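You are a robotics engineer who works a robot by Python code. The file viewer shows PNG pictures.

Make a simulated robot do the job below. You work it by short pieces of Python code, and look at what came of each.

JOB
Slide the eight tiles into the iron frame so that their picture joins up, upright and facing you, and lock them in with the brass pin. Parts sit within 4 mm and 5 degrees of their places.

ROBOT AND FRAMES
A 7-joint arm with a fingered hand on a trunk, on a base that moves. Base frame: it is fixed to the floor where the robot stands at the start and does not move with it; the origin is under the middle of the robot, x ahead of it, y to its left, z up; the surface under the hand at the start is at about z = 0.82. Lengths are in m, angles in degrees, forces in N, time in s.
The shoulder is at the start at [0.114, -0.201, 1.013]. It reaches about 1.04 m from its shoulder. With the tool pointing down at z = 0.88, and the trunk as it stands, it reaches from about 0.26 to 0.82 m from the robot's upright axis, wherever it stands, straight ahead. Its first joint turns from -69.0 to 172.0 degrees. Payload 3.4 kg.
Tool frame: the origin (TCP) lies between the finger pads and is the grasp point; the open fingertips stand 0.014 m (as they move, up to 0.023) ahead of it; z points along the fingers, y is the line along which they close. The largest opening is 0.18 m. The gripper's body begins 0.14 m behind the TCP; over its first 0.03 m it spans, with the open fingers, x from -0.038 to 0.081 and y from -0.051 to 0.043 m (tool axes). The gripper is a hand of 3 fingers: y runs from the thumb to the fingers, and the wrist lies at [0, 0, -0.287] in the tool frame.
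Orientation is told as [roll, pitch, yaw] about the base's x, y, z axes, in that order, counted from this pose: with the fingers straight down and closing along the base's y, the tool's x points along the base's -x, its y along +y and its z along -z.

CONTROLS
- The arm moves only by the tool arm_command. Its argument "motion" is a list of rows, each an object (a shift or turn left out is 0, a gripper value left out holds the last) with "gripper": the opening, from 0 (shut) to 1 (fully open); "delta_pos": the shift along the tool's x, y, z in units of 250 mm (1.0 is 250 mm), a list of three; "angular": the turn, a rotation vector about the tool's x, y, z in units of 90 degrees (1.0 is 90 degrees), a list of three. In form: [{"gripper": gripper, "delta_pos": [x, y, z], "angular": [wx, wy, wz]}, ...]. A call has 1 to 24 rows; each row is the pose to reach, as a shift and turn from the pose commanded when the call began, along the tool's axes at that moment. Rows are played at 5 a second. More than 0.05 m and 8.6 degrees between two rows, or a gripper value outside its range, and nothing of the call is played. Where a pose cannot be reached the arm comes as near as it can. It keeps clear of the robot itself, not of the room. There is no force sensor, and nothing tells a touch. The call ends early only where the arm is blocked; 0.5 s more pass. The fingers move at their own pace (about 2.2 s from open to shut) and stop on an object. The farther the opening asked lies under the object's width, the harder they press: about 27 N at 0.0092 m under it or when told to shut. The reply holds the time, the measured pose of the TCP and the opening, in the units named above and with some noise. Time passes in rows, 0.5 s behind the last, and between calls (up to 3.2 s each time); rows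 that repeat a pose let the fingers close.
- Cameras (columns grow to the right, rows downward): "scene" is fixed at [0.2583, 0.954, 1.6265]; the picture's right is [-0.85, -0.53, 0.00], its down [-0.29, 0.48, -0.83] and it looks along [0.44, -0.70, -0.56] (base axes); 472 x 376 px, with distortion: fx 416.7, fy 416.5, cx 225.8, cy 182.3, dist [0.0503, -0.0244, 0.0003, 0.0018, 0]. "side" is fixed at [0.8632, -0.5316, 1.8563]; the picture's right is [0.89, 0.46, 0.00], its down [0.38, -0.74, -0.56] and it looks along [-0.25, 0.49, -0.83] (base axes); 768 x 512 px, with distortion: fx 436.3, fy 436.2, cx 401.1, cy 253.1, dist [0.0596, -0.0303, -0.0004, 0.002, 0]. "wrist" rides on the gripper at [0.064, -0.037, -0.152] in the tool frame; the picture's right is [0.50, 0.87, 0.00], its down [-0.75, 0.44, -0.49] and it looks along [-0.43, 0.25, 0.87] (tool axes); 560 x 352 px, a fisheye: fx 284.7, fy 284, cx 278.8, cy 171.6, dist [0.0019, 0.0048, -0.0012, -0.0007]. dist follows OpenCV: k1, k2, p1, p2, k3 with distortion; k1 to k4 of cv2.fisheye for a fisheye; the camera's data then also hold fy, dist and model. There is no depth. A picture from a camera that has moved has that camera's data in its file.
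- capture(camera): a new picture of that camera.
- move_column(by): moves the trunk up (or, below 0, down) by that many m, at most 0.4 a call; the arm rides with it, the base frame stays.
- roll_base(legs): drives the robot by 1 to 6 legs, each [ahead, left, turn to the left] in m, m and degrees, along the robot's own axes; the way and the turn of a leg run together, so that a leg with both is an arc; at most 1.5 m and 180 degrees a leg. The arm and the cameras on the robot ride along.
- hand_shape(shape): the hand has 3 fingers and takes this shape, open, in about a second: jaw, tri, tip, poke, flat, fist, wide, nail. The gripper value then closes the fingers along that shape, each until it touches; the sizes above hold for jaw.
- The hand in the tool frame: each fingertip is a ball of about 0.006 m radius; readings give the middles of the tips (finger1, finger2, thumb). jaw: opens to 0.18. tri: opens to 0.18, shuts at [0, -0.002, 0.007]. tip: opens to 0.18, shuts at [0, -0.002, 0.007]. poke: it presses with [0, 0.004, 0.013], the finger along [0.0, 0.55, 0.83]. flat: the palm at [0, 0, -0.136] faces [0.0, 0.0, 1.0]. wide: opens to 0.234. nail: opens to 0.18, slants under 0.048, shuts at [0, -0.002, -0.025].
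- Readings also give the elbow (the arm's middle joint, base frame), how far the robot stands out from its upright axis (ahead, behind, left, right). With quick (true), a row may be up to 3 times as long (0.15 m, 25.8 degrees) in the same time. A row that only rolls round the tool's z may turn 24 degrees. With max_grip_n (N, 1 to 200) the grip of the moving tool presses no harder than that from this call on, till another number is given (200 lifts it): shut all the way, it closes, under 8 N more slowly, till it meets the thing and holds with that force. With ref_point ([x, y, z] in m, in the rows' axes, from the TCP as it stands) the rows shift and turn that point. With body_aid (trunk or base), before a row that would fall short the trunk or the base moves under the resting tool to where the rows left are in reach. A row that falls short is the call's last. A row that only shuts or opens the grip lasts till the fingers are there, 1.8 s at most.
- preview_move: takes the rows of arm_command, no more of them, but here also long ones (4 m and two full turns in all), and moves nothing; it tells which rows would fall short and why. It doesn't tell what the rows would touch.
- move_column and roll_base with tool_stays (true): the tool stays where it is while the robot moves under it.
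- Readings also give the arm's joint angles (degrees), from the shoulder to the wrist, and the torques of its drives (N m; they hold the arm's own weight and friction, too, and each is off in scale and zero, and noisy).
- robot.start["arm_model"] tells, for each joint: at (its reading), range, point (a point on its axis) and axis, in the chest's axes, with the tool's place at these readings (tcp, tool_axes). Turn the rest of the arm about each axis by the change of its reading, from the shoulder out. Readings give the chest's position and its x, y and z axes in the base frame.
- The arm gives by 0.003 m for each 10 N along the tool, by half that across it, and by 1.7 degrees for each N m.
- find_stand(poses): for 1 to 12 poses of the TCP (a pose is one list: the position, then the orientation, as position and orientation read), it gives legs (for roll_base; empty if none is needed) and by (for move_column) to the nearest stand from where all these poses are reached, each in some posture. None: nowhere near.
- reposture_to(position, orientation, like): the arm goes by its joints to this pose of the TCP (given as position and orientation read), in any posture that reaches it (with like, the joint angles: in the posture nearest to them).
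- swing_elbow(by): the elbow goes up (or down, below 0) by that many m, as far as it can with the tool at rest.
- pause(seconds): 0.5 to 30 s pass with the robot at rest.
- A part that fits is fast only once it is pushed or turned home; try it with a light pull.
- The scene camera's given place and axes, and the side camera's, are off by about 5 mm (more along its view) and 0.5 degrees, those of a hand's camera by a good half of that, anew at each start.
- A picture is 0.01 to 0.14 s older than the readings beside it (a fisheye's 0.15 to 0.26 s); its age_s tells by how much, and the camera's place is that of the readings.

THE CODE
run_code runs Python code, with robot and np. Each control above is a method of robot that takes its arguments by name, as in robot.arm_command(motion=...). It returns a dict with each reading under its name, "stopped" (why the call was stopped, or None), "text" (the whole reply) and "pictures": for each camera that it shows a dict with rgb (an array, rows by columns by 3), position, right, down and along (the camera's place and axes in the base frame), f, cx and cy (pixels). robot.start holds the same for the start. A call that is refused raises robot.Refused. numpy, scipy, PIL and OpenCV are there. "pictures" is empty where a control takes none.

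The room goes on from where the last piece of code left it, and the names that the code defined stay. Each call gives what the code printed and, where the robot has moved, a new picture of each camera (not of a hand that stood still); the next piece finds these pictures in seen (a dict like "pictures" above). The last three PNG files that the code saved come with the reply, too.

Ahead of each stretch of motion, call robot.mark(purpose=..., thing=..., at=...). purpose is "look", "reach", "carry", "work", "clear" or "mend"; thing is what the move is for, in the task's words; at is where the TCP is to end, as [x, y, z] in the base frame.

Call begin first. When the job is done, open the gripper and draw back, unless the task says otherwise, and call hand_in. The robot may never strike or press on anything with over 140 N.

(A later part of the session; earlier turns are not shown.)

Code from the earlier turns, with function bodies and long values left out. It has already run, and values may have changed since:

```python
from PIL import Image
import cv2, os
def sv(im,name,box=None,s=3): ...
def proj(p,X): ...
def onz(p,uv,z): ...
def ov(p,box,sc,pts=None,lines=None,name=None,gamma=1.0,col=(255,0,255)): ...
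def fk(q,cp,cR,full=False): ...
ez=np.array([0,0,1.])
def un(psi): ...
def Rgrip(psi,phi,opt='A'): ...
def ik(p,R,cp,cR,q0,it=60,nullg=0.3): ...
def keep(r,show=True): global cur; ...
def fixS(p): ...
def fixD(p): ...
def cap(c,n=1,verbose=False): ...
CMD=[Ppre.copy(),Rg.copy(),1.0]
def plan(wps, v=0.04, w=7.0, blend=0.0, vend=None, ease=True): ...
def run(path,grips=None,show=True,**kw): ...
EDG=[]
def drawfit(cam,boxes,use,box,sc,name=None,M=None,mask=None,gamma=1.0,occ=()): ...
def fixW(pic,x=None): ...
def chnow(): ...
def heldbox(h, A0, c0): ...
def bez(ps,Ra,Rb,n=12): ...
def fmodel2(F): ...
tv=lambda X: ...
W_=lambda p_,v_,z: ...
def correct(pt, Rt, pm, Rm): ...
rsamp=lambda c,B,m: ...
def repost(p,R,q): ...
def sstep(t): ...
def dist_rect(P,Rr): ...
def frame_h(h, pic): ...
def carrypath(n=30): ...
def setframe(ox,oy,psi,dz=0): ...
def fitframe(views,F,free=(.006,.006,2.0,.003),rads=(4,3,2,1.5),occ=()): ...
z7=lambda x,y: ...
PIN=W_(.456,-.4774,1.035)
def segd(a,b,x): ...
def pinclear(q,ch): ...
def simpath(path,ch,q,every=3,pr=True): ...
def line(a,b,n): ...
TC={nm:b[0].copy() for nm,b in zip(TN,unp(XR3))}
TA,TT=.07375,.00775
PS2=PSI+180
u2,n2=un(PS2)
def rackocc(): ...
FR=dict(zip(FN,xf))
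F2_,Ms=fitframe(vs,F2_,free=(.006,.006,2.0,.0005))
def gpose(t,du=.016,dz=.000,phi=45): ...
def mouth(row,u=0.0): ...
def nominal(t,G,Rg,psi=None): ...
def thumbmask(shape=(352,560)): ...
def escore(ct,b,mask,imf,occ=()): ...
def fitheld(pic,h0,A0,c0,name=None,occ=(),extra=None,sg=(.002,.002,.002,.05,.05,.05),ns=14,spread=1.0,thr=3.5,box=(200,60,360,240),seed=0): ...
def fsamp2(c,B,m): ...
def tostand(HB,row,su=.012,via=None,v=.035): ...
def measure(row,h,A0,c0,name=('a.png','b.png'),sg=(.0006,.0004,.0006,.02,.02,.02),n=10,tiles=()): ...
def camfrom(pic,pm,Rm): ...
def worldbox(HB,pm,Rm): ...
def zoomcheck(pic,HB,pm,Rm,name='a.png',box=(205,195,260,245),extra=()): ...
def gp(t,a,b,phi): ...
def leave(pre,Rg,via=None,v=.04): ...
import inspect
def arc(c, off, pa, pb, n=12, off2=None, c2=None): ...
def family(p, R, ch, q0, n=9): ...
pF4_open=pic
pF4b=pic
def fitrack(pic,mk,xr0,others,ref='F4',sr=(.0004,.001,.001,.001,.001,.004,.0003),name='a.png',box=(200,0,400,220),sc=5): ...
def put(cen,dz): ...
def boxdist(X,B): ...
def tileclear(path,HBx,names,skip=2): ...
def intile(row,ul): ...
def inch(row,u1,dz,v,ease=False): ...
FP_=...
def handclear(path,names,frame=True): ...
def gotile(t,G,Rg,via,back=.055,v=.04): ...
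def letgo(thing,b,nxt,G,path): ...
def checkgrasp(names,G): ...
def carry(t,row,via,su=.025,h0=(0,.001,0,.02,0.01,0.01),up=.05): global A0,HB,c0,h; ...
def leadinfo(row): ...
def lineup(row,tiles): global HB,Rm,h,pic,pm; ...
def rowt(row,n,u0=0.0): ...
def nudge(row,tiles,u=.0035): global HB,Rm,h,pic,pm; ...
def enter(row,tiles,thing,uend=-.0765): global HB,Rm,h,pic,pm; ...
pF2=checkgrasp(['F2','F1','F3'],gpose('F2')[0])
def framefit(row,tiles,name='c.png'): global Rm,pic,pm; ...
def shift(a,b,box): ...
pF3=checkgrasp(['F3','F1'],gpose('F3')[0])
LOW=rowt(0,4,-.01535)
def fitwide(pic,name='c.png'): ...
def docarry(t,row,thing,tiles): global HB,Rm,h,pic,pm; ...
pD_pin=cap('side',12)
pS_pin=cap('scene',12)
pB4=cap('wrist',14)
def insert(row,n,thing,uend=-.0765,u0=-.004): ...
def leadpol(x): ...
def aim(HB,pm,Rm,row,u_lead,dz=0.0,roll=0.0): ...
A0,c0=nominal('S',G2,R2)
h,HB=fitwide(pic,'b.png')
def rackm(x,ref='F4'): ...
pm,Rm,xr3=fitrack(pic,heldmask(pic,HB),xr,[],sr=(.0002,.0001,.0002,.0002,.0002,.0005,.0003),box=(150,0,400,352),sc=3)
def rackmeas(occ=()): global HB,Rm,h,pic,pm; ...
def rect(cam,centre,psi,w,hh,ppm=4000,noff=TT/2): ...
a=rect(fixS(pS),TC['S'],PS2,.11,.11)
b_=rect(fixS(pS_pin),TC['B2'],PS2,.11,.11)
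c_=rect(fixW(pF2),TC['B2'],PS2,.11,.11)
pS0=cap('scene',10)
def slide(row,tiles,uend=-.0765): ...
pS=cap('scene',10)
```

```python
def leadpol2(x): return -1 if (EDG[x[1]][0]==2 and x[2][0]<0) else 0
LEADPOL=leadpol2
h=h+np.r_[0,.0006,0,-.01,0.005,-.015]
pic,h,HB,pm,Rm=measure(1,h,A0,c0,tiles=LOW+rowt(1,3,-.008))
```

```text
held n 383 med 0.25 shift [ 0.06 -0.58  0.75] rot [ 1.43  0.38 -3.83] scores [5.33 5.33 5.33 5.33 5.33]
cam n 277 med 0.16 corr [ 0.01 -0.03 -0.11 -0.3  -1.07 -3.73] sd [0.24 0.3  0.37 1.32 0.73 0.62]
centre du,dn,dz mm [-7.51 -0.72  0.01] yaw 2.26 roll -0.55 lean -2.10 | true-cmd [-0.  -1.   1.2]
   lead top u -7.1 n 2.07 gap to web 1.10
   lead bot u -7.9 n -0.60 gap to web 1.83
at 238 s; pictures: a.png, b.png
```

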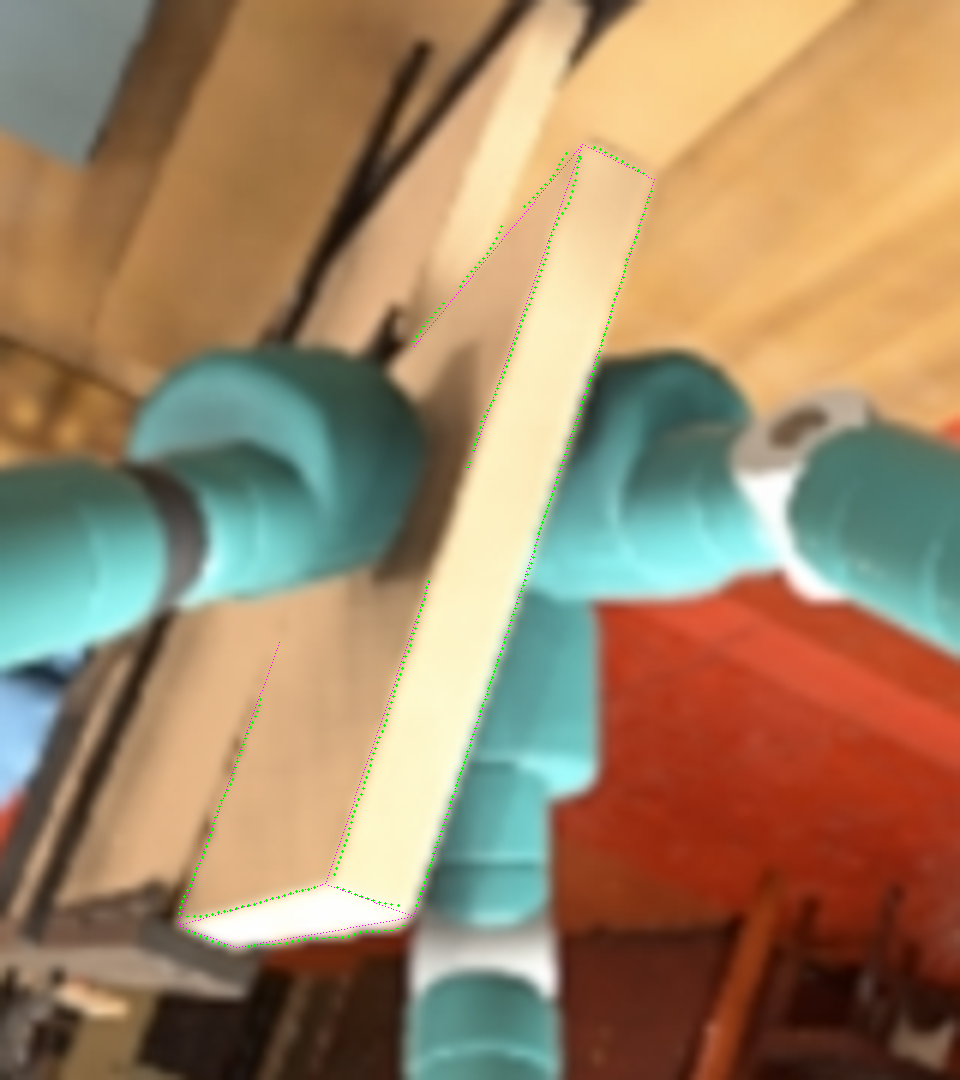

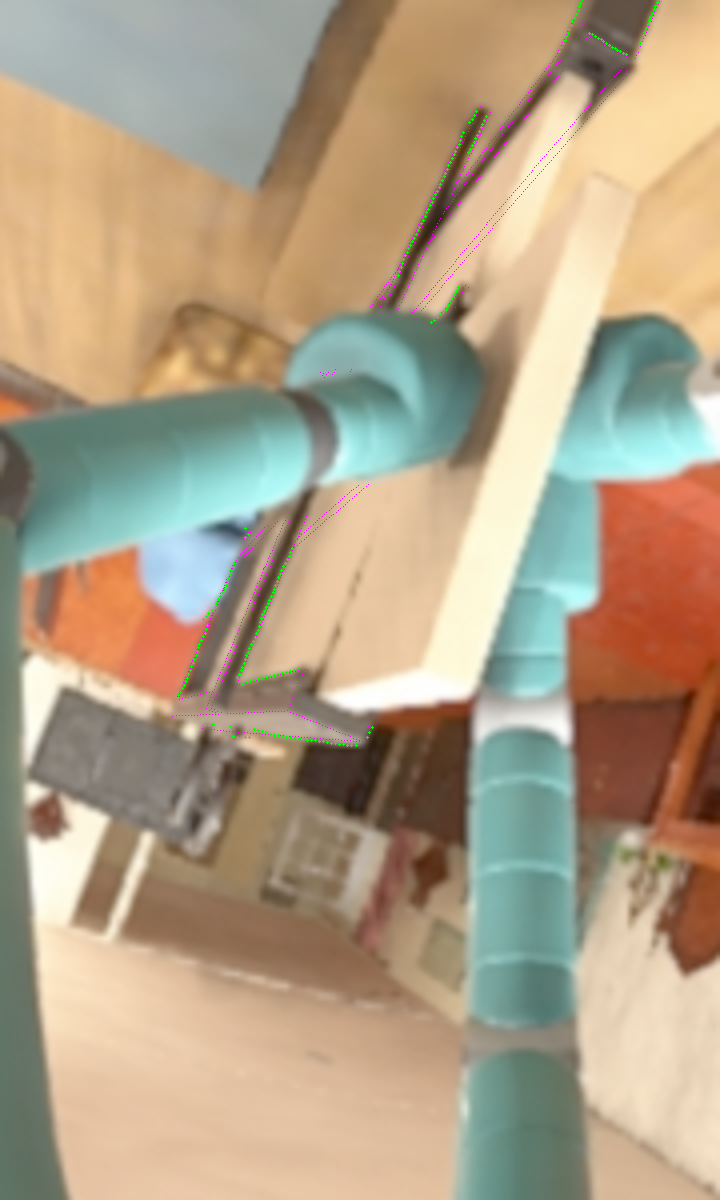

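```python
a_=aim(HB,pm,Rm,1,-.012,-.0004); b_=aim(HB,pm,Rm,1,-.025,-.0004)
r=run(plan([(a_[0],a_[1],.003),(b_[0],b_[1],.006)],w=1.8,ease=False),0.0)
hp=h.copy(); pic,h,HB,pm,Rm=measure(1,h,A0,c0,tiles=LOW+rowt(1,3,-.025))
print('dh',np.round((h-hp)[:3]*1000,2),np.round(np.degrees((h-hp)[3:]),2))
pS=cap('scene',10); print('frame shift px',shift(pS0,pS,(292,295,312,315)))
```

```text
t 239.3 pos [0.4711, -0.0258, 0.9995] ori [5.1, -45.0, 92.5] gap 0.0125 err mm [ 0.  -1.7  1.5] q [41.6, 69.5, -41.2, 108.5, -92.2, 52.1, 77.3]
held n 351 med 0.25 shift [ 0.58 -0.49  1.21] rot [ 1.67  1.68 -4.45] scores [5.15 5.15 5.14 5.13 5.13]
cam n 267 med 0.13 corr [-1.05 -0.41 -0.45 -1.16 -2.08 -1.48] sd [0.22 0.27 0.29 1.17 0.69 0.56]
centre du,dn,dz mm [-24.12   0.61  -0.84] yaw 0.70 roll 1.58 lean -0.72 | true-cmd [-0.3 -1.5  1.4]
   lead top u -25.1 n 1.54 gap to web 3.31
   lead bot u -23.1 n 0.59 gap to web -0.40
dh [0.52 0.09 0.46] [ 0.23  1.3  -0.62]
frame shift px [-0.03  0.01]
at 239 s; pictures: scene, wrist, side, a.png, b.png
```

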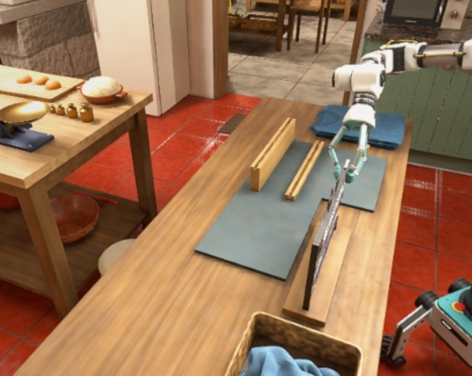

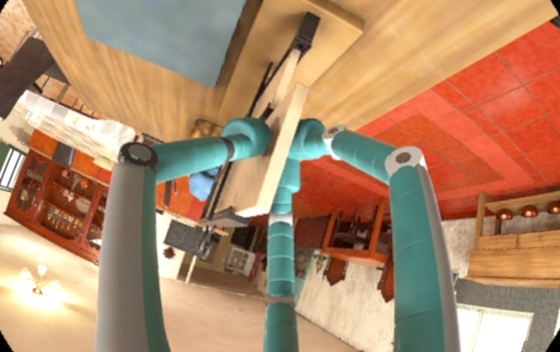

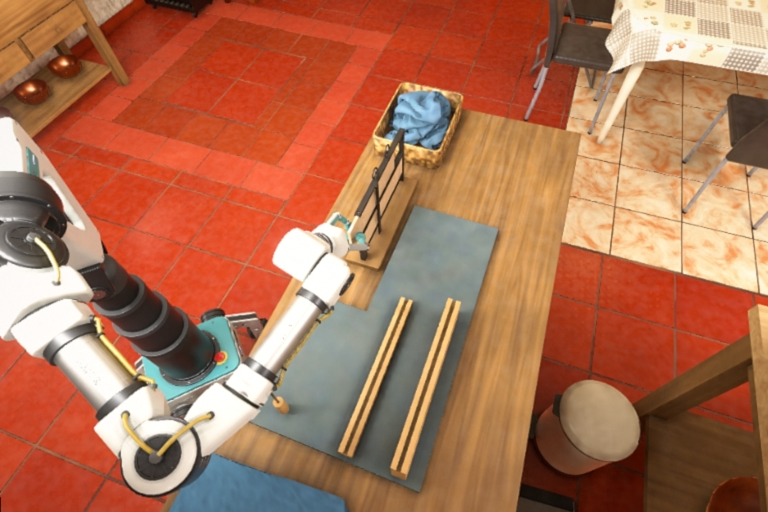

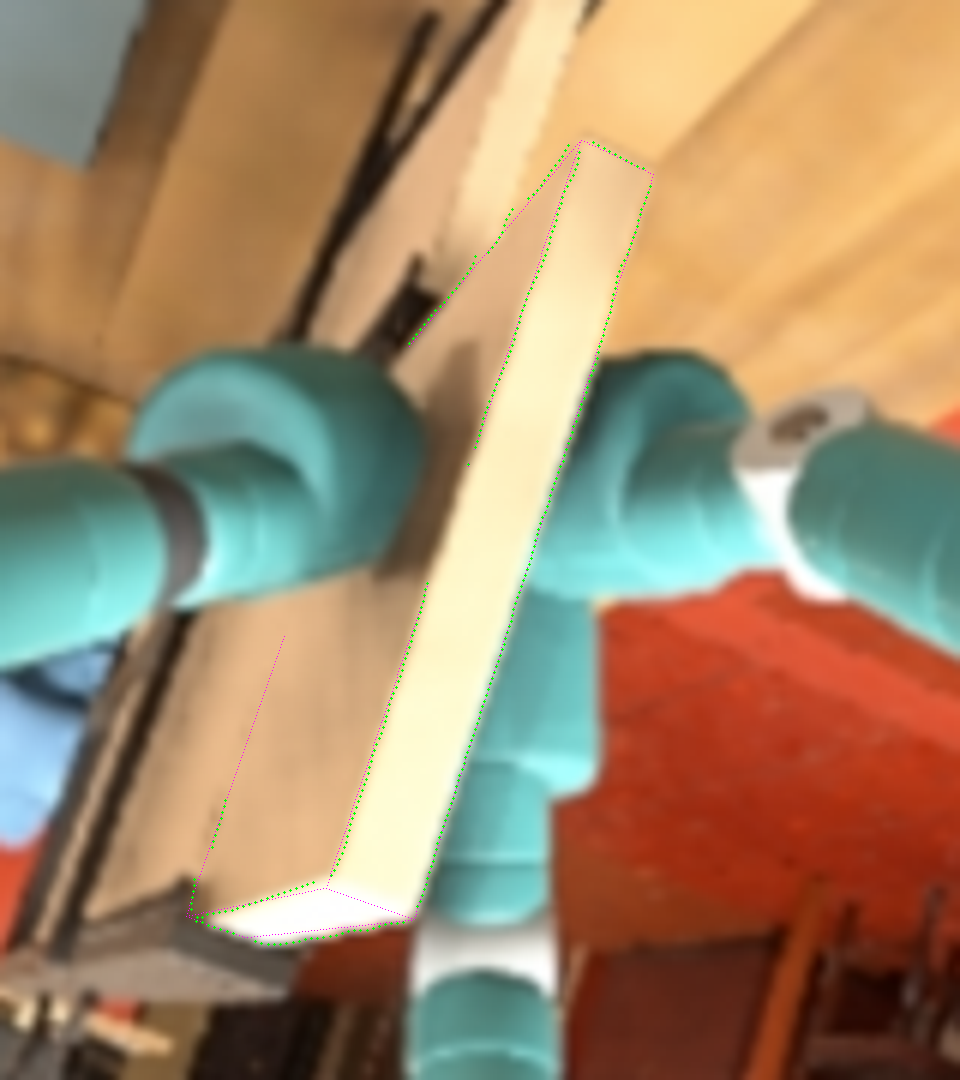

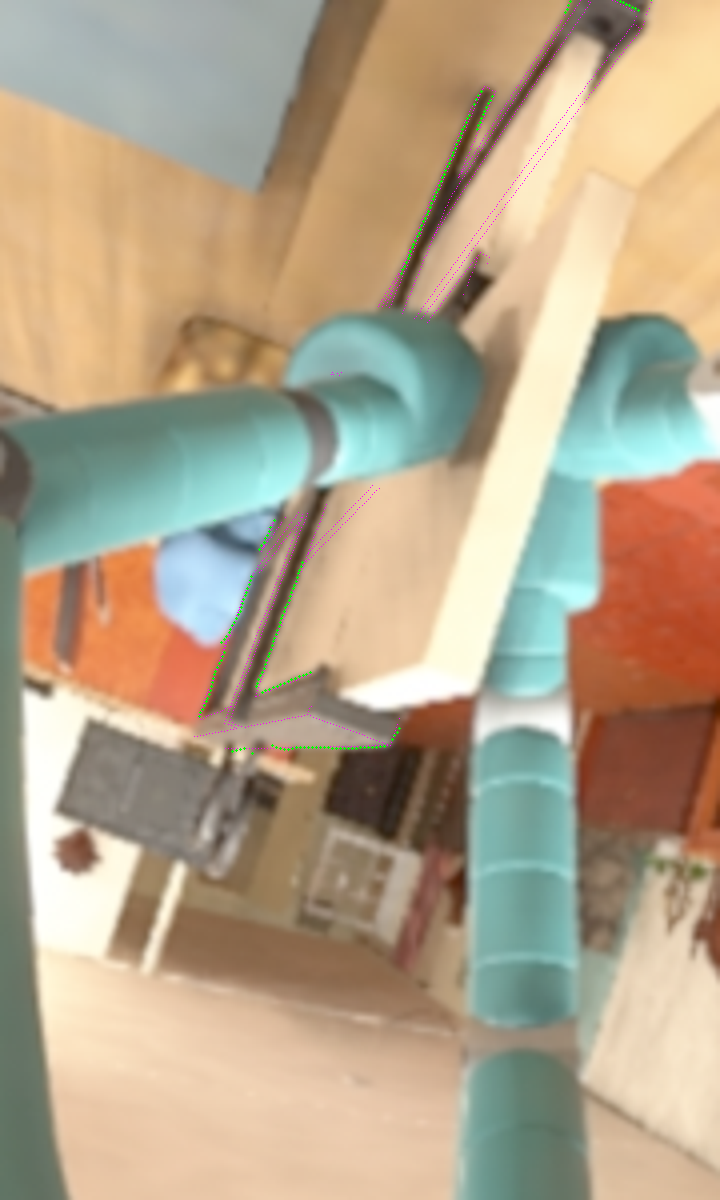

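```python
h=0.75*hp+0.25*h; HB=heldbox(h,A0,c0)
b_=aim(HB,pm,Rm,1,-.084,-.0005); c_=aim(HB,pm,Rm,1,-.0900,-.0005); a_=aim(HB,pm,Rm,1,-.04,-.0005)
r=run(plan([(a_[0],a_[1],.008),(b_[0],b_[1],.010),(c_[0],c_[1],.003)],w=3),0.0)
UP=rowt(1,4,-.01535)
c=framefit(1,LOW+UP)
drawfit(c,fmodel2(F2_)[:14]+[worldbox(HB,pm,Rm)]+LOW[:1],range(16),(230,0,370,250),5,'a.png',gamma=.7)
pS=cap('scene',10); print('frame shift px',shift(pS0,pS,(292,295,312,315)))
```

```text
t 241.4 pos [0.4625, 0.0386, 0.9974] ori [5.9, -45.8, 91.4] gap 0.0124 err mm [-0.5 -2.1 -0.9] q [47.8, 58.8, -43.6, 102.5, -99.1, 56.2, 81.3]
cam n 273 med 0.14 corr [-1.38 -0.1  -0.41  0.46 -2.08 -1.05] sd [0.17 0.12 0.21 1.07 0.68 0.56]
centre du,dn,dz mm [-89.76   0.2   -0.13] yaw -0.13 roll -0.15 lean 0.11 | true-cmd [-0.6 -1.1  1.1]
frame shift px [-0.   -0.01]
at 241 s; pictures: scene, wrist, side, c.png, a.png
```

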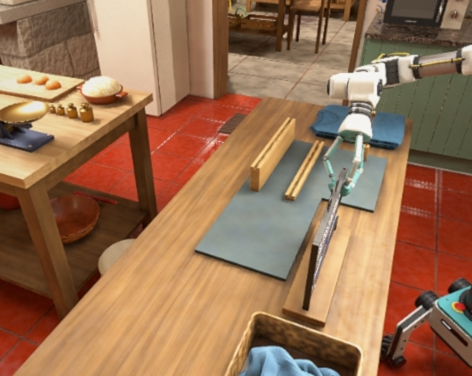

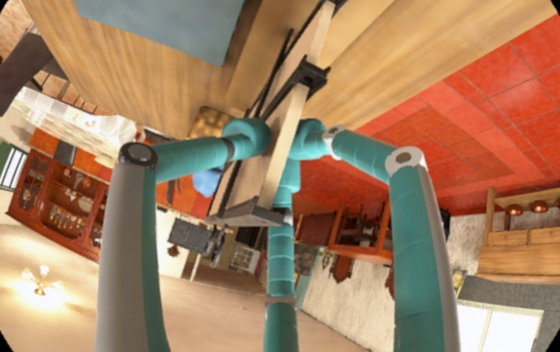

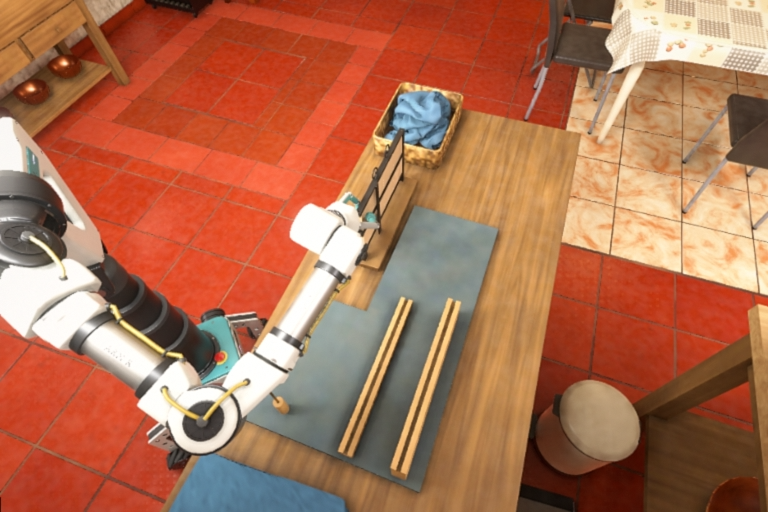

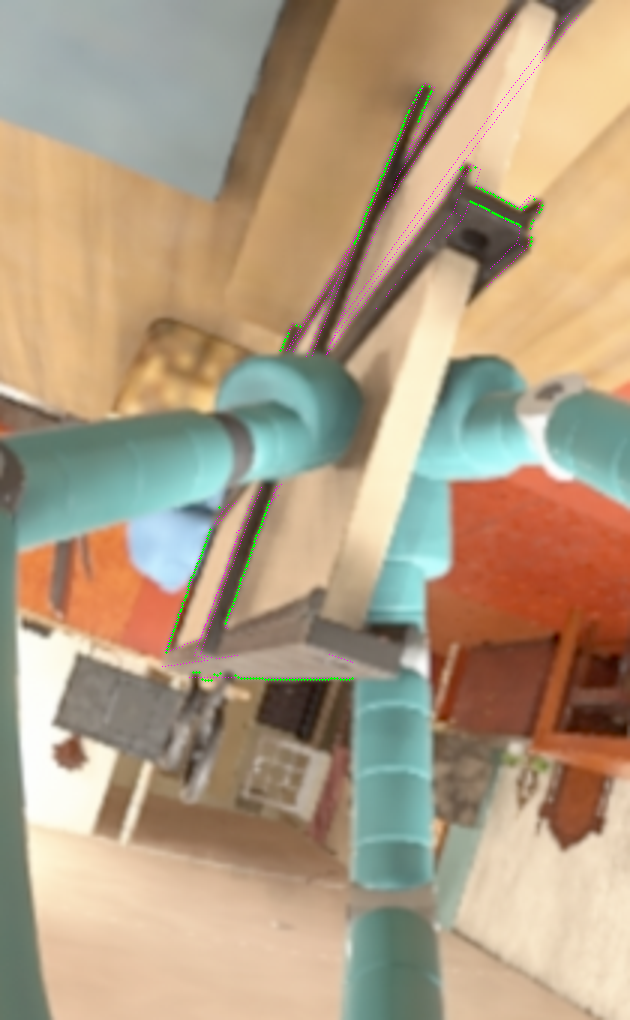

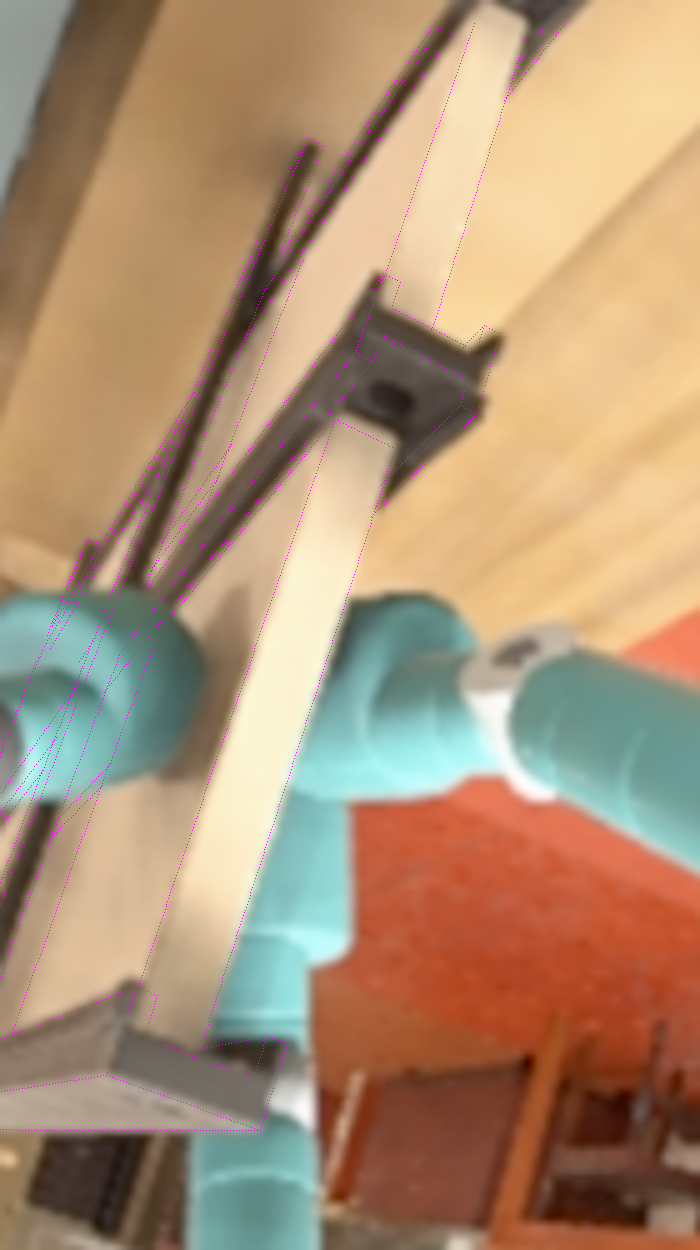

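```python
def rectz(cam,centre,psi,w,hh,ppm=20000,gamma=.6):
    u,n=un(psi); xs=np.arange(-w/2,w/2,1/ppm); ys=np.arange(hh/2,-hh/2,-1/ppm); Xg,Yg=np.meshgrid(xs,ys)
    P=centre+Xg[...,None]*u-Yg[...,None]*n; uv=proj(cam,P.reshape(-1,3)).reshape(*Xg.shape,2).astype(np.float32)
    im=np.clip(cv2.remap(cam['f32'],uv[...,0],uv[...,1],cv2.INTER_CUBIC),0,255); im=(255*(im/255)**gamma).astype(np.uint8)
    for k in range(-30,31,2):
        x=int((k/1000+w/2)*ppm); y=int((k/1000+hh/2)*ppm)
        for k2 in range(-30,31,2):
            y=int((k2/1000+hh/2)*ppm)
            if 0<=x<im.shape[1] and 0<=y<im.shape[0]: cv2.circle(im,(x,y),2 if(k%10==0 and k2%10==0) else 1,(255,0,255) if (k or k2) else (0,255,0),-1)
    return im
picH=cap('wrist',24); cH=camfrom(picH,pm,Rm); uu,nn=un(F2_['psi']); O=np.array([F2_['ox'],F2_['oy'],0])
ims=[rectz(cH,O+ez*(F2_['z0']+k*FR['P'])-uu*.008,F2_['psi'],.03,.03) for k in(1,2)]
Image.fromarray(np.hstack(ims)).save('a.png')
sv(pB4,'b.png',(455,160,535,350),6)
print(PIN)
P0=W_(.456,-.4774,0)
def rectv(cam,P0,z0,z1,w=.05,ppm=4500):
    d=P0-cam['position']; d[2]=0; d/=np.linalg.norm(d); s=np.cross(d,ez)
    xs=np.arange(-w/2,w/2,1/ppm); zs=np.arange(z1,z0,-1/ppm); Xg,Zg=np.meshgrid(xs,zs)
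    P=P0*np.array([1,1,0])+Xg[...,None]*s+Zg[...,None]*ez; uv=proj(cam,P.reshape(-1,3)).reshape(*Xg.shape,2).astype(np.float32)
    im=np.clip(cv2.remap(cam['f32'],uv[...,0],uv[...,1],cv2.INTER_CUBIC),0,255).astype(np.uint8)
    for z in np.arange(np.ceil(z0*100)/100,z1,.01):
        y=int((z1-z)*ppm); cv2.line(im,(0,y),(8,y),(255,0,255),1); cv2.putText(im,'%.2f'%z,(10,y+4),0,.35,(255,255,255),1); cv2.circle(im,(int(w/2*ppm),y),1,(255,0,255),-1)
    return im
Image.fromarray(np.hstack([rectv(cm,P0,.81,1.06) for cm in(fixW(pB4),fixW(pF4b),fixW(pF4_open),fixW(pF3),fixS(pS_pin),fixD(pD_pin))])).save('c.png')
```

```text
[ 0.5098 -0.4194  1.035 ]
at 241 s; pictures: a.png, b.png, c.png
```

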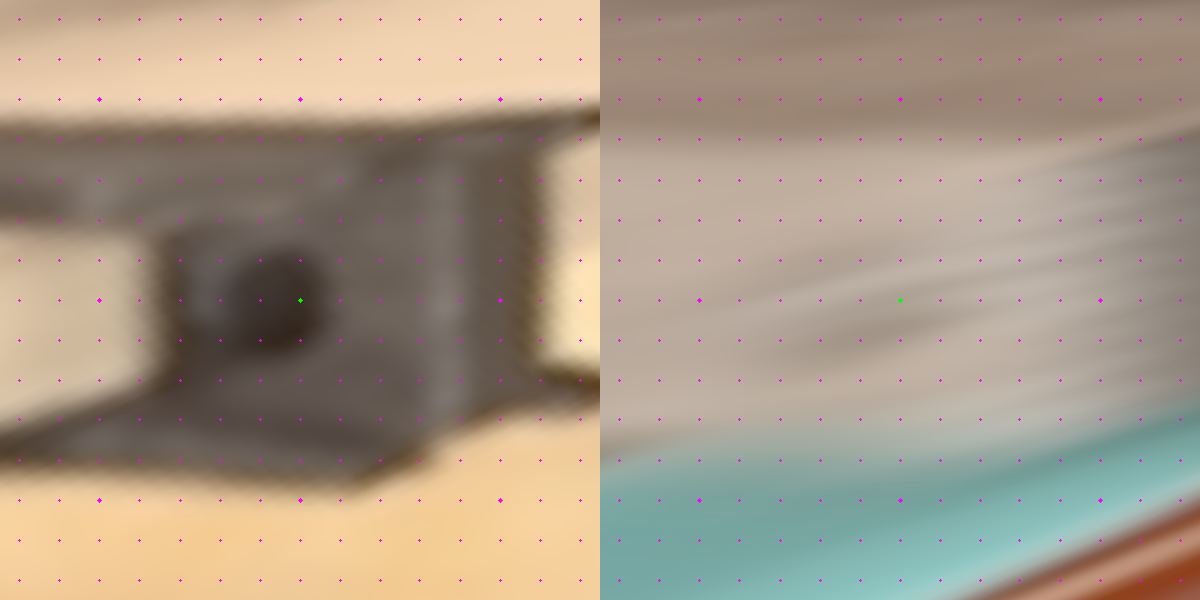

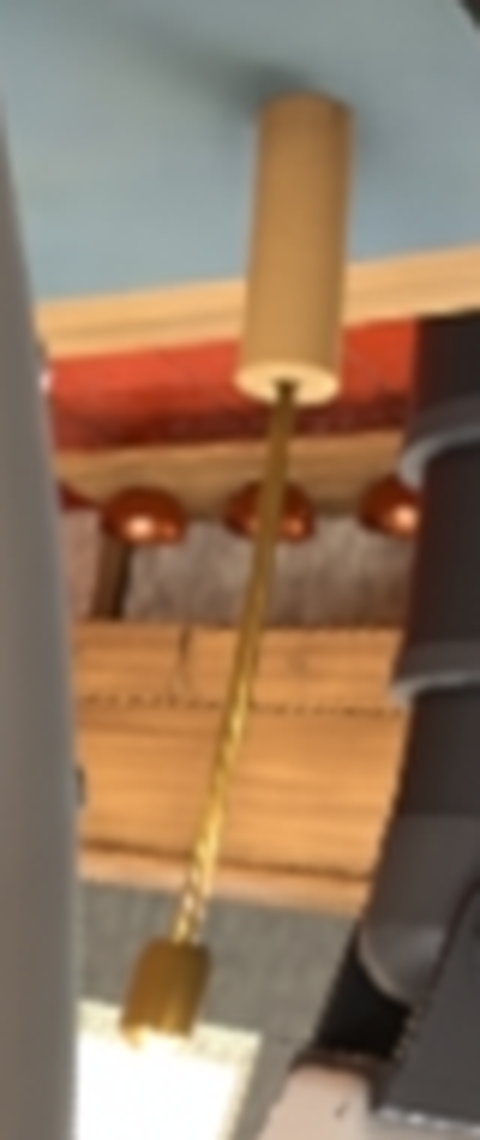

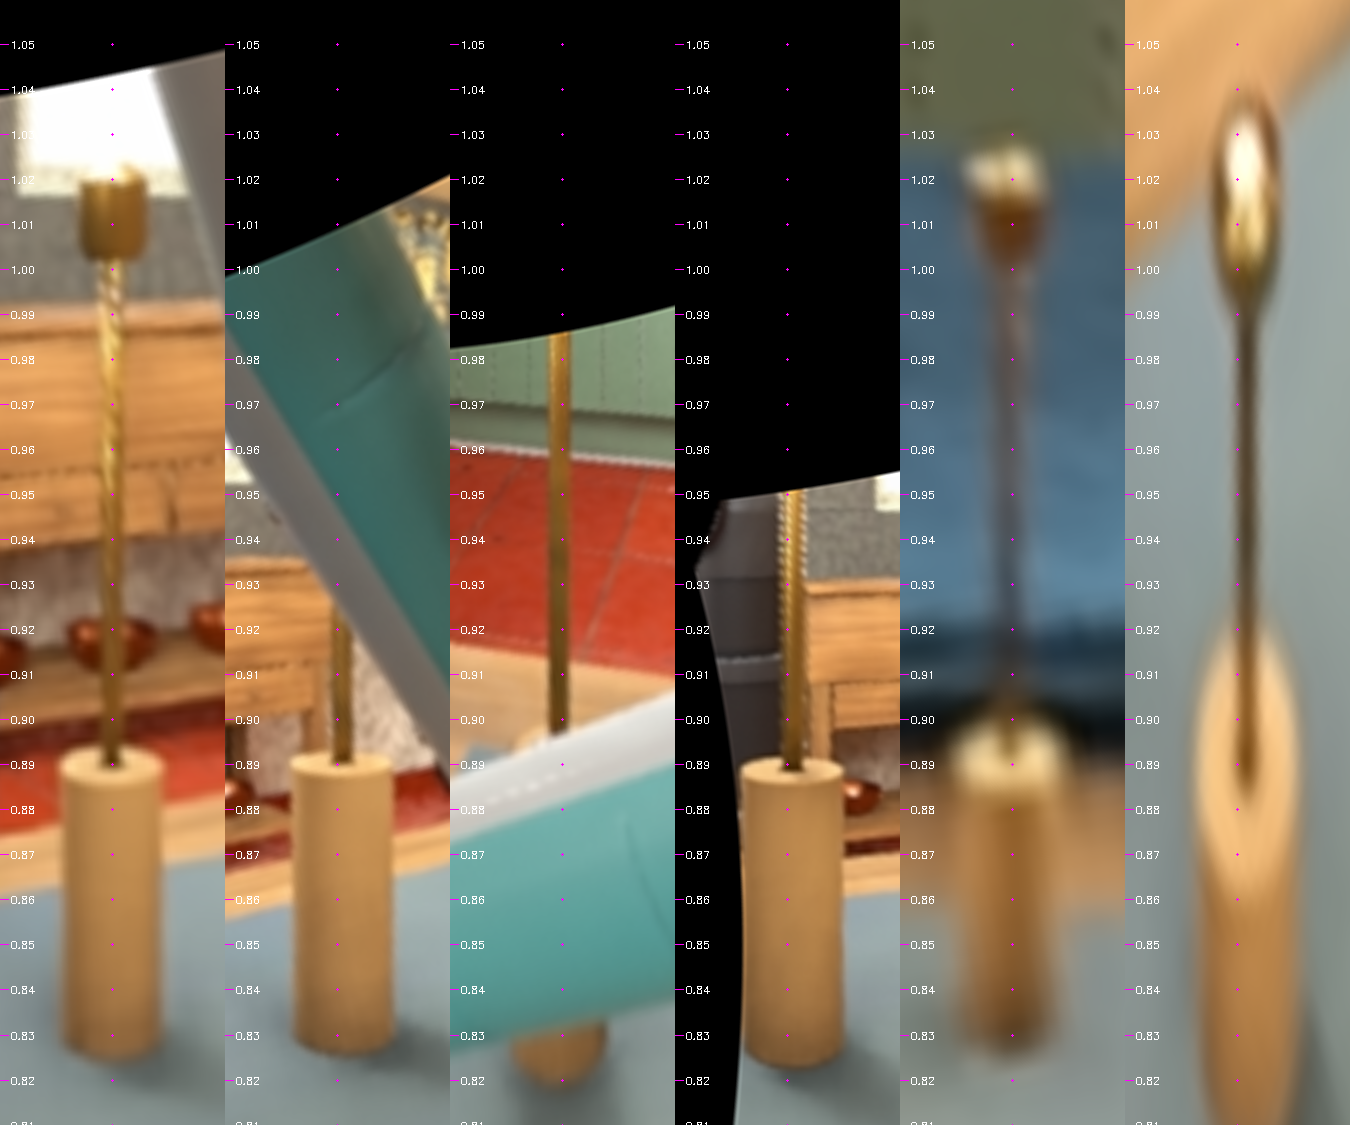

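```python
ch=chnow(); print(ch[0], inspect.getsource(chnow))
HOLE=lambda z:np.array([F2_['ox'],F2_['oy'],0])-un(F2_['psi'])[0]*.0093+ez*z
for up in(0,.16):
  ch2=(ch[0]+ez*up,ch[1])
  for yaw in(0,):
    R=Rgrip(PS2+yaw,0)
    for nm,p in(('grasp',P0+ez*1.015),('over',HOLE(1.235)),('in',HOLE(1.06))):
        print(up,yaw,nm)
        for q,m,el,e in family(p,R,ch2,[80,50,-80,100,-85,90,80],3): print('  ',np.round(q),'m%.0f e%.4f'%(m,e),np.round(np.r_[tv(el),el[2]],2))
```

```text
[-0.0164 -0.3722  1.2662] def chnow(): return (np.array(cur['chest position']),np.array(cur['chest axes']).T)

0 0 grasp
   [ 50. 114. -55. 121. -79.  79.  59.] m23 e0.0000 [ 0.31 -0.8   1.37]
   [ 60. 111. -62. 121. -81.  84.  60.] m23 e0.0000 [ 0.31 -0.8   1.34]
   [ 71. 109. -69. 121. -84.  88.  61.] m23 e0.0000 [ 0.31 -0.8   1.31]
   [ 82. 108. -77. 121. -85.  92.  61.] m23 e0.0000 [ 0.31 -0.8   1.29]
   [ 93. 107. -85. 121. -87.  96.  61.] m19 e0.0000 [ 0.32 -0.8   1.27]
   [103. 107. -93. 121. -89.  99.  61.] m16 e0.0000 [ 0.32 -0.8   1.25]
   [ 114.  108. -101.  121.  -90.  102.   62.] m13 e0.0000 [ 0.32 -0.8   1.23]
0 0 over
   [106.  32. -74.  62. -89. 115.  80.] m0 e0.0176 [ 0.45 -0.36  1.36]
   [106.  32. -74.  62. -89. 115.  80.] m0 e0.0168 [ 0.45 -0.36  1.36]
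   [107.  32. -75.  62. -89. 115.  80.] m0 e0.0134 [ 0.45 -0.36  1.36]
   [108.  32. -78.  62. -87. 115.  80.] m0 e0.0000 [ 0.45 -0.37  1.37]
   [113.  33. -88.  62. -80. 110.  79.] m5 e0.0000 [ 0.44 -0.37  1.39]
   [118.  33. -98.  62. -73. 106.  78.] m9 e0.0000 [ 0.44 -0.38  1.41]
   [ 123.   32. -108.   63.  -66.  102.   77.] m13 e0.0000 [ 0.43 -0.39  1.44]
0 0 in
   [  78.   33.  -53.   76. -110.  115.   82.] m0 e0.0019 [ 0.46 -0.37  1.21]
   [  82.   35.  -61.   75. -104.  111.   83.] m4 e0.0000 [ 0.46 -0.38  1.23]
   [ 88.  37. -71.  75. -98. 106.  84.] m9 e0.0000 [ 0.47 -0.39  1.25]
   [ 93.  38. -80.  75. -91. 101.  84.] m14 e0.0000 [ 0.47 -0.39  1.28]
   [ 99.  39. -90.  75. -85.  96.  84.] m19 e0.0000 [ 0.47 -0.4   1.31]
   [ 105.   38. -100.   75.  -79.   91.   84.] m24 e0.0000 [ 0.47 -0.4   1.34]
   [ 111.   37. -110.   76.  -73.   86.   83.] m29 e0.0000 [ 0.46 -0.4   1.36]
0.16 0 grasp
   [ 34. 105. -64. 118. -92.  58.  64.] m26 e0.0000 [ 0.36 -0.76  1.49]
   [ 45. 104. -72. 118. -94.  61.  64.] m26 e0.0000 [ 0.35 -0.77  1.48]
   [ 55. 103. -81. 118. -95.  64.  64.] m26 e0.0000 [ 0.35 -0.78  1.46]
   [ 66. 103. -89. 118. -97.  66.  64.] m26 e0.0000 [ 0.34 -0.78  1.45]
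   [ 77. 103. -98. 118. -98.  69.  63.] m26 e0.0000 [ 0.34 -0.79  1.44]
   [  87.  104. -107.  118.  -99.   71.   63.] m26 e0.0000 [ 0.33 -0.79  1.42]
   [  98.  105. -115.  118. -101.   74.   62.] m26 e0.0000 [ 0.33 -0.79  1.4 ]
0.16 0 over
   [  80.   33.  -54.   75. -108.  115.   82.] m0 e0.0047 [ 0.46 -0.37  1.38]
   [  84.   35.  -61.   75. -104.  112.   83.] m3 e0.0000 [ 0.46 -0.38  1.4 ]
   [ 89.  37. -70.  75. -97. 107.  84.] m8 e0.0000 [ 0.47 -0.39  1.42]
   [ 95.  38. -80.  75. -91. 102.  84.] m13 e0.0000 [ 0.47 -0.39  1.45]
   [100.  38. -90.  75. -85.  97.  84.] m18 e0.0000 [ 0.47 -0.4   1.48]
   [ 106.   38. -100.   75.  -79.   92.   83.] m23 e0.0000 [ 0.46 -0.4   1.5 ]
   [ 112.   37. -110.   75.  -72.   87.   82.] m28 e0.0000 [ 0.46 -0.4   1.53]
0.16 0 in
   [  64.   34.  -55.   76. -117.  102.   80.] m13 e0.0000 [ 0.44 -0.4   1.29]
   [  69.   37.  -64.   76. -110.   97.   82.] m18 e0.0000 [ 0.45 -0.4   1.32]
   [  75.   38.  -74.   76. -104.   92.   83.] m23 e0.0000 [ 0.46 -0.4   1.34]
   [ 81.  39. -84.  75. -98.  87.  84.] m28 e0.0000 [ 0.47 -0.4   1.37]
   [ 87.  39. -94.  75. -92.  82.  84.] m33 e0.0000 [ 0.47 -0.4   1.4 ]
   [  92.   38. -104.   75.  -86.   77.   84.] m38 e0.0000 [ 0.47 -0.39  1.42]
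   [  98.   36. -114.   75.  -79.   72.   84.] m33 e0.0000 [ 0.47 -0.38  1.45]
at 241 s; pictures: none, as the robot has not moved
```

```python
q0=np.array(cur['joint angles']); uu,nn=un(F2_['psi']); b=CMD[0]+uu*.065
Rv=Rgrip(PS2,0); Pk=P0+n2*.0+ez*1.075
pts=bez([b,b+uu*.08+ez*.02,Pk+ez*.07-u2*.12,Pk+ez*.03,Pk],CMD[1],Rv,20)
path=plan([(b,CMD[1],.025)]+[(p,R,.04 if i<17 else .02) for i,(p,R) in enumerate(pts)],w=7.5)
q,w=simpath(path,ch,q0,2); print(w)
ch2=(ch[0]+ez*.16,ch[1])
def rest(q):
    q,w=simpath(line((Pk,Rv),(P0+ez*1.015,Rv),3),ch,q,pr=False); print('grasp',np.round(q),w)
    q,w=simpath(bez([P0+ez*1.175,P0+ez*1.25-u2*.1,HOLE(1.25)+uu*.05,HOLE(1.235)],Rv,Rv,14),ch2,q,pr=False); print('over',np.round(q),w)
    q,w=simpath(line((HOLE(1.235),Rv),(HOLE(1.06),Rv),8),ch2,q,pr=False); print('in',np.round(q),w)
rest(q)
for s in([82,108,-77,121,-85,92,61],[95,107,-87,121,-87,96,61],[108,107,-97,121,-89,100,61]):
    q1=ik(Pk,Rv,*ch,s,nullg=0)[0]; print('start',np.round(q1)); rest(q1)
```

```text
[ 0.465 -0.026  0.998] [ 46.  60. -43. 103. -98.  55.  80.] m41 e0.0000 pin 0.053 [ 0.51 -0.53  1.13]
   [ 0.465 -0.073  0.998] [ 41.  68. -41. 107. -93.  51.  77.] m37 e0.0000 pin 0.074 [ 0.51 -0.58  1.16]
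   [ 0.465 -0.141  1.021] [ 42.  77. -39. 112. -87.  58.  77.] m32 e0.0000 pin 0.125 [ 0.51 -0.62  1.2 ]
   [ 0.463 -0.212  1.051] [ 41.  88. -37. 115. -78.  62.  74.] m29 e0.0000 pin 0.177 [ 0.49 -0.66  1.26]
   [ 0.46  -0.283  1.077] [ 42. 101. -38. 118. -69.  64.  67.] m26 e0.0000 pin 0.157 [ 0.45 -0.71  1.32]
   [ 0.458 -0.357  1.096] [ 45. 112. -42. 119. -63.  68.  59.] m25 e0.0000 pin 0.150 [ 0.41 -0.74  1.37]
   [ 0.457 -0.433  1.1  ] [ 46. 120. -46. 119. -62.  74.  53.] m25 e0.0000 pin 0.147 [ 0.37 -0.76  1.4 ]
   [ 0.456 -0.476  1.08 ] [ 42. 122. -44. 120. -67.  78.  53.] m24 e0.0000 pin 0.130 [ 0.37 -0.75  1.42]
   [ 0.456 -0.477  1.075] [ 40. 121. -42. 120. -69.  79.  55.] m24 e0.0000 pin 0.125 [ 0.38 -0.75  1.42]
(24, np.float64(0.053), 51)
grasp [ 38. 118. -49. 121. -75.  72.  57.] (23, np.float64(0.065), 72)
over [  83.   35.  -59.   75. -105.  113.   83.] (-1, np.float64(0.241), 76)
in [  69.   36.  -63.   76. -111.   97.   82.] (4, np.float64(0.218), 97)
start [ 85. 106. -69. 119. -81. 102.  62.]
grasp [ 82. 108. -77. 121. -85.  92.  61.] (17, np.float64(0.065), 92)
over [ 91.  37. -73.  75. -95. 105.  84.] (8, np.float64(0.241), 95)
in [  77.   38.  -78.   75. -102.   90.   84.] (11, np.float64(0.256), 90)
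start [ 98. 105. -80. 119. -83. 106.  62.]
grasp [ 95. 107. -87. 121. -87.  96.  61.] (12, np.float64(0.065), 96)
over [ 97.  38. -85.  75. -88. 100.  84.] (13, np.float64(0.241), 98)
in [ 84.  39. -89.  75. -95.  85.  84.] (17, np.float64(0.287), 85)
start [111. 105. -90. 119. -85. 109.  63.]
grasp [108. 107. -97. 121. -89. 100.  62.] (9, np.float64(0.065), 100)
over [104.  38. -96.  75. -81.  94.  84.] (13, np.float64(0.241), 94)
in [  91.   38. -101.   75.  -88.   79.   84.] (23, np.float64(0.318), 79)
at 241 s; pictures: none, as the robot has not moved
```

```python
b2=b+uu*.03+ez*.02
pathb=plan([(b,CMD[1],.025),(b2,CMD[1],.03)])
qa,w=simpath(pathb,ch,q0,pr=False); print(len(pathb),np.round(qa),w)
Pk=P0+ez*1.085; qb=ik(Pk,Rv,*ch,[92,105,-75,119,-82,104,62],nullg=0)[0]; print(np.round(qb))
for f in np.linspace(0,1,11):
    q=qa+(qb-qa)*f; p,R=fk(q,*ch)[:2]; print(np.round(np.r_[tv(p),p[2]],3),np.round(R[:,2],2),'pin arm %.3f'%pinclear(q,ch),'hand %.3f'%(np.linalg.norm(p+FP_@R.T-(P0+ez*1.02),axis=1).min()-.02))
rest(qb)
```

```text
6 [ 38.  75. -39. 111. -86.  49.  75.] (33, np.float64(0.053), 49)
[ 93. 105. -74. 119. -82. 106.  62.]
[ 0.466 -0.11   1.018] [-0.12  0.71 -0.69] pin arm 0.102 hand 0.201
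[ 0.471 -0.138  1.022] [-0.1   0.64 -0.76] pin arm 0.127 hand 0.189
[ 0.477 -0.17   1.027] [-0.07  0.57 -0.82] pin arm 0.150 hand 0.178
[ 0.483 -0.205  1.033] [-0.04  0.5  -0.87] pin arm 0.171 hand 0.170
[ 0.489 -0.243  1.041] [-0.    0.42 -0.91] pin arm 0.167 hand 0.150
[ 0.492 -0.282  1.049] [ 0.02  0.34 -0.94] pin arm 0.154 hand 0.122
[ 0.492 -0.323  1.057] [ 0.04  0.26 -0.96] pin arm 0.144 hand 0.099
[ 0.489 -0.363  1.066] [ 0.05  0.19 -0.98] pin arm 0.136 hand 0.074
[ 0.482 -0.403  1.073] [ 0.04  0.12 -0.99] pin arm 0.132 hand 0.050
[ 0.471 -0.441  1.08 ] [ 0.03  0.06 -1.  ] pin arm 0.132 hand 0.036
[ 0.456 -0.477  1.085] [ 0. -0. -1.] pin arm 0.135 hand 0.046
grasp [ 89. 108. -82. 121. -87.  94.  61.] (13, np.float64(0.065), 94)
over [ 94.  38. -80.  75. -91. 102.  84.] (11, np.float64(0.241), 97)
in [ 81.  39. -84.  75. -98.  87.  84.] (15, np.float64(0.273), 87)
at 241 s; pictures: none, as the robot has not moved
```

```python
robot.mark(purpose='clear',thing="tile ('A', right) in the frame",at=[float(x) for x in b2])
run([(CMD[0].copy(),CMD[1].copy())],0.19,show=False)
r=run(pathb,0.19)
Pk=P0+n2*.002+ez*1.08
robot.mark(purpose='reach',thing='brass pin',at=[float(x) for x in P0+n2*.002+ez*1.015])
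r=repost(Pk,Rv,qb)
pP=cap('wrist',12); pS=cap('scene',12); pD=cap('side',12)
c=fixW(pP)
ov(c,(220,40,340,200),6,pts=np.array([P0+ez*z for z in(.83,.89,1.002,1.02)]),name='a.png')
```

```text
t 245.1 pos [0.4742, -0.054, 1.0182] ori [5.8, -45.8, 91.6] gap 0.0343 err mm [-1.1 -0.5 -0.1] q [38.1, 75.8, -38.4, 111.5, -86.9, 49.3, 75.5]
t 247.8 pos [0.508, -0.4194, 1.0799] ori [0.0, -0.2, 96.9] gap 0.034 err mm [ 0.3  0.4 -0.1] q [86.8, 106.2, -69.3, 120.1, -80.9, 103.2, 62.8]
at 248 s; pictures: scene, wrist, side, a.png
```

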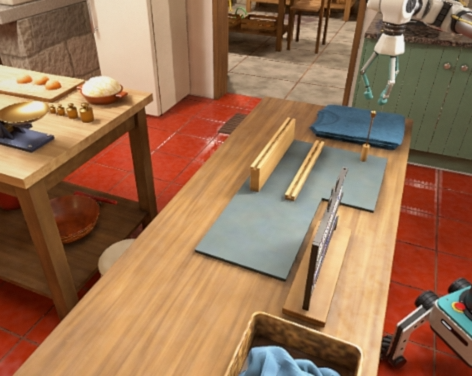

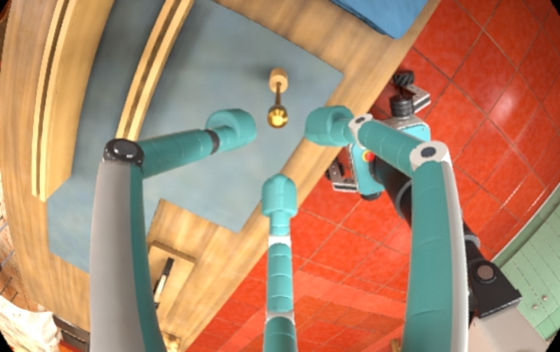

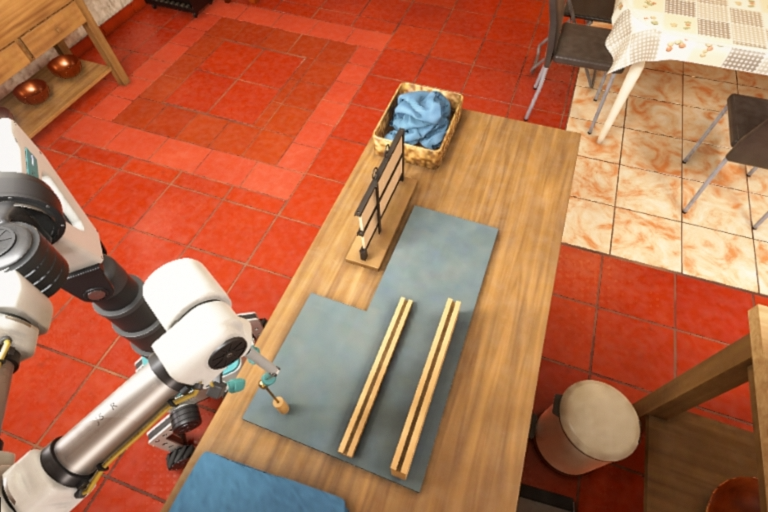

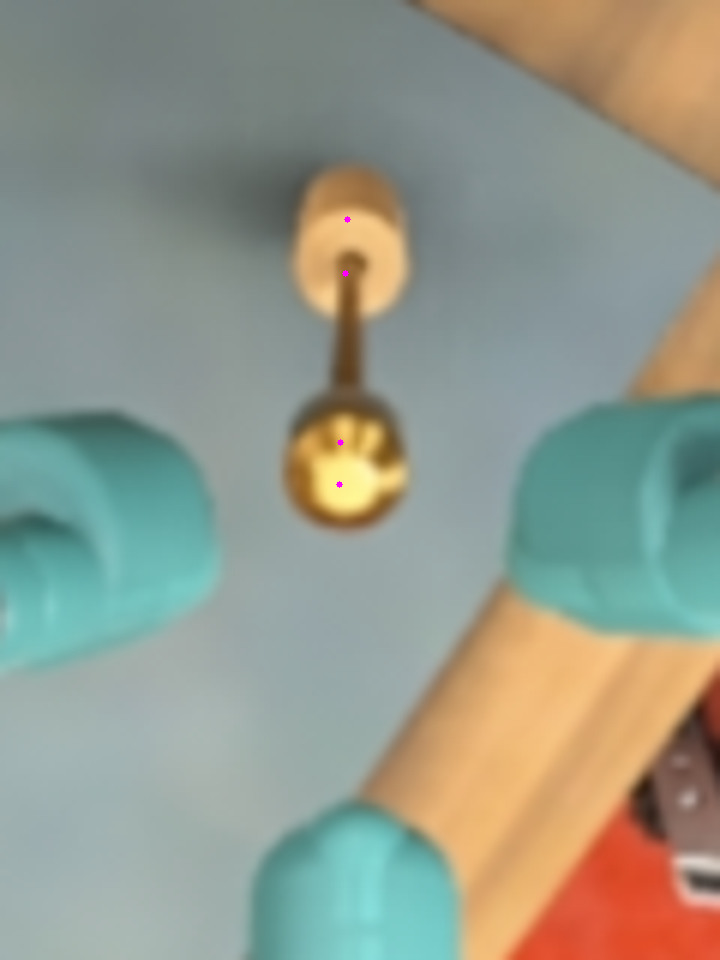

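```python
c=fixW(pP)
for uv,z in(((278.0,83.2),.8895),((277.3,117.7),1.02),((277.3,117.7),1.018)):
    X=onz(c,np.array(uv),z); print(np.round(np.array([u2,n2])@(np.ravel(X)-P0)*1000,2))
Aa=[];bb=[]
for cm,off in((fixW(pB4),0.0),(fixW(pF4b),1.1),(fixW(pF4_open),-.7),(fixW(pF3),1.3)):
    d=P0-cm['position']; d[2]=0; d/=np.linalg.norm(d); s=np.cross(d,ez); Aa.append([s@u2,s@n2]); bb.append(off)
print(np.round(Aa,2),np.linalg.lstsq(np.array(Aa),np.array(bb),rcond=None)[0])
Image.fromarray(np.hstack([rectv(cm,P0,.98,1.12,w=.09,ppm=6000) for cm in(fixS(pS),fixW(pB4))])).save('a.png')
print(cur['fingertips'] if 'fingertips' in cur else [k for k in cur])
```

```text
[ 2.4  -0.16]
[ 2.29 -0.28]
[1.69 0.06]
[[-0.9  -0.44]
 [-0.8  -0.6 ]
 [-0.97  0.25]
 [-0.96 -0.29]] [ 0.0591 -1.8027]
[[0.0208, 0.0104, 0.0075], [-0.0205, 0.0111, 0.0071], [0.0005, -0.023, 0.0074]]
at 248 s; pictures: a.png
```

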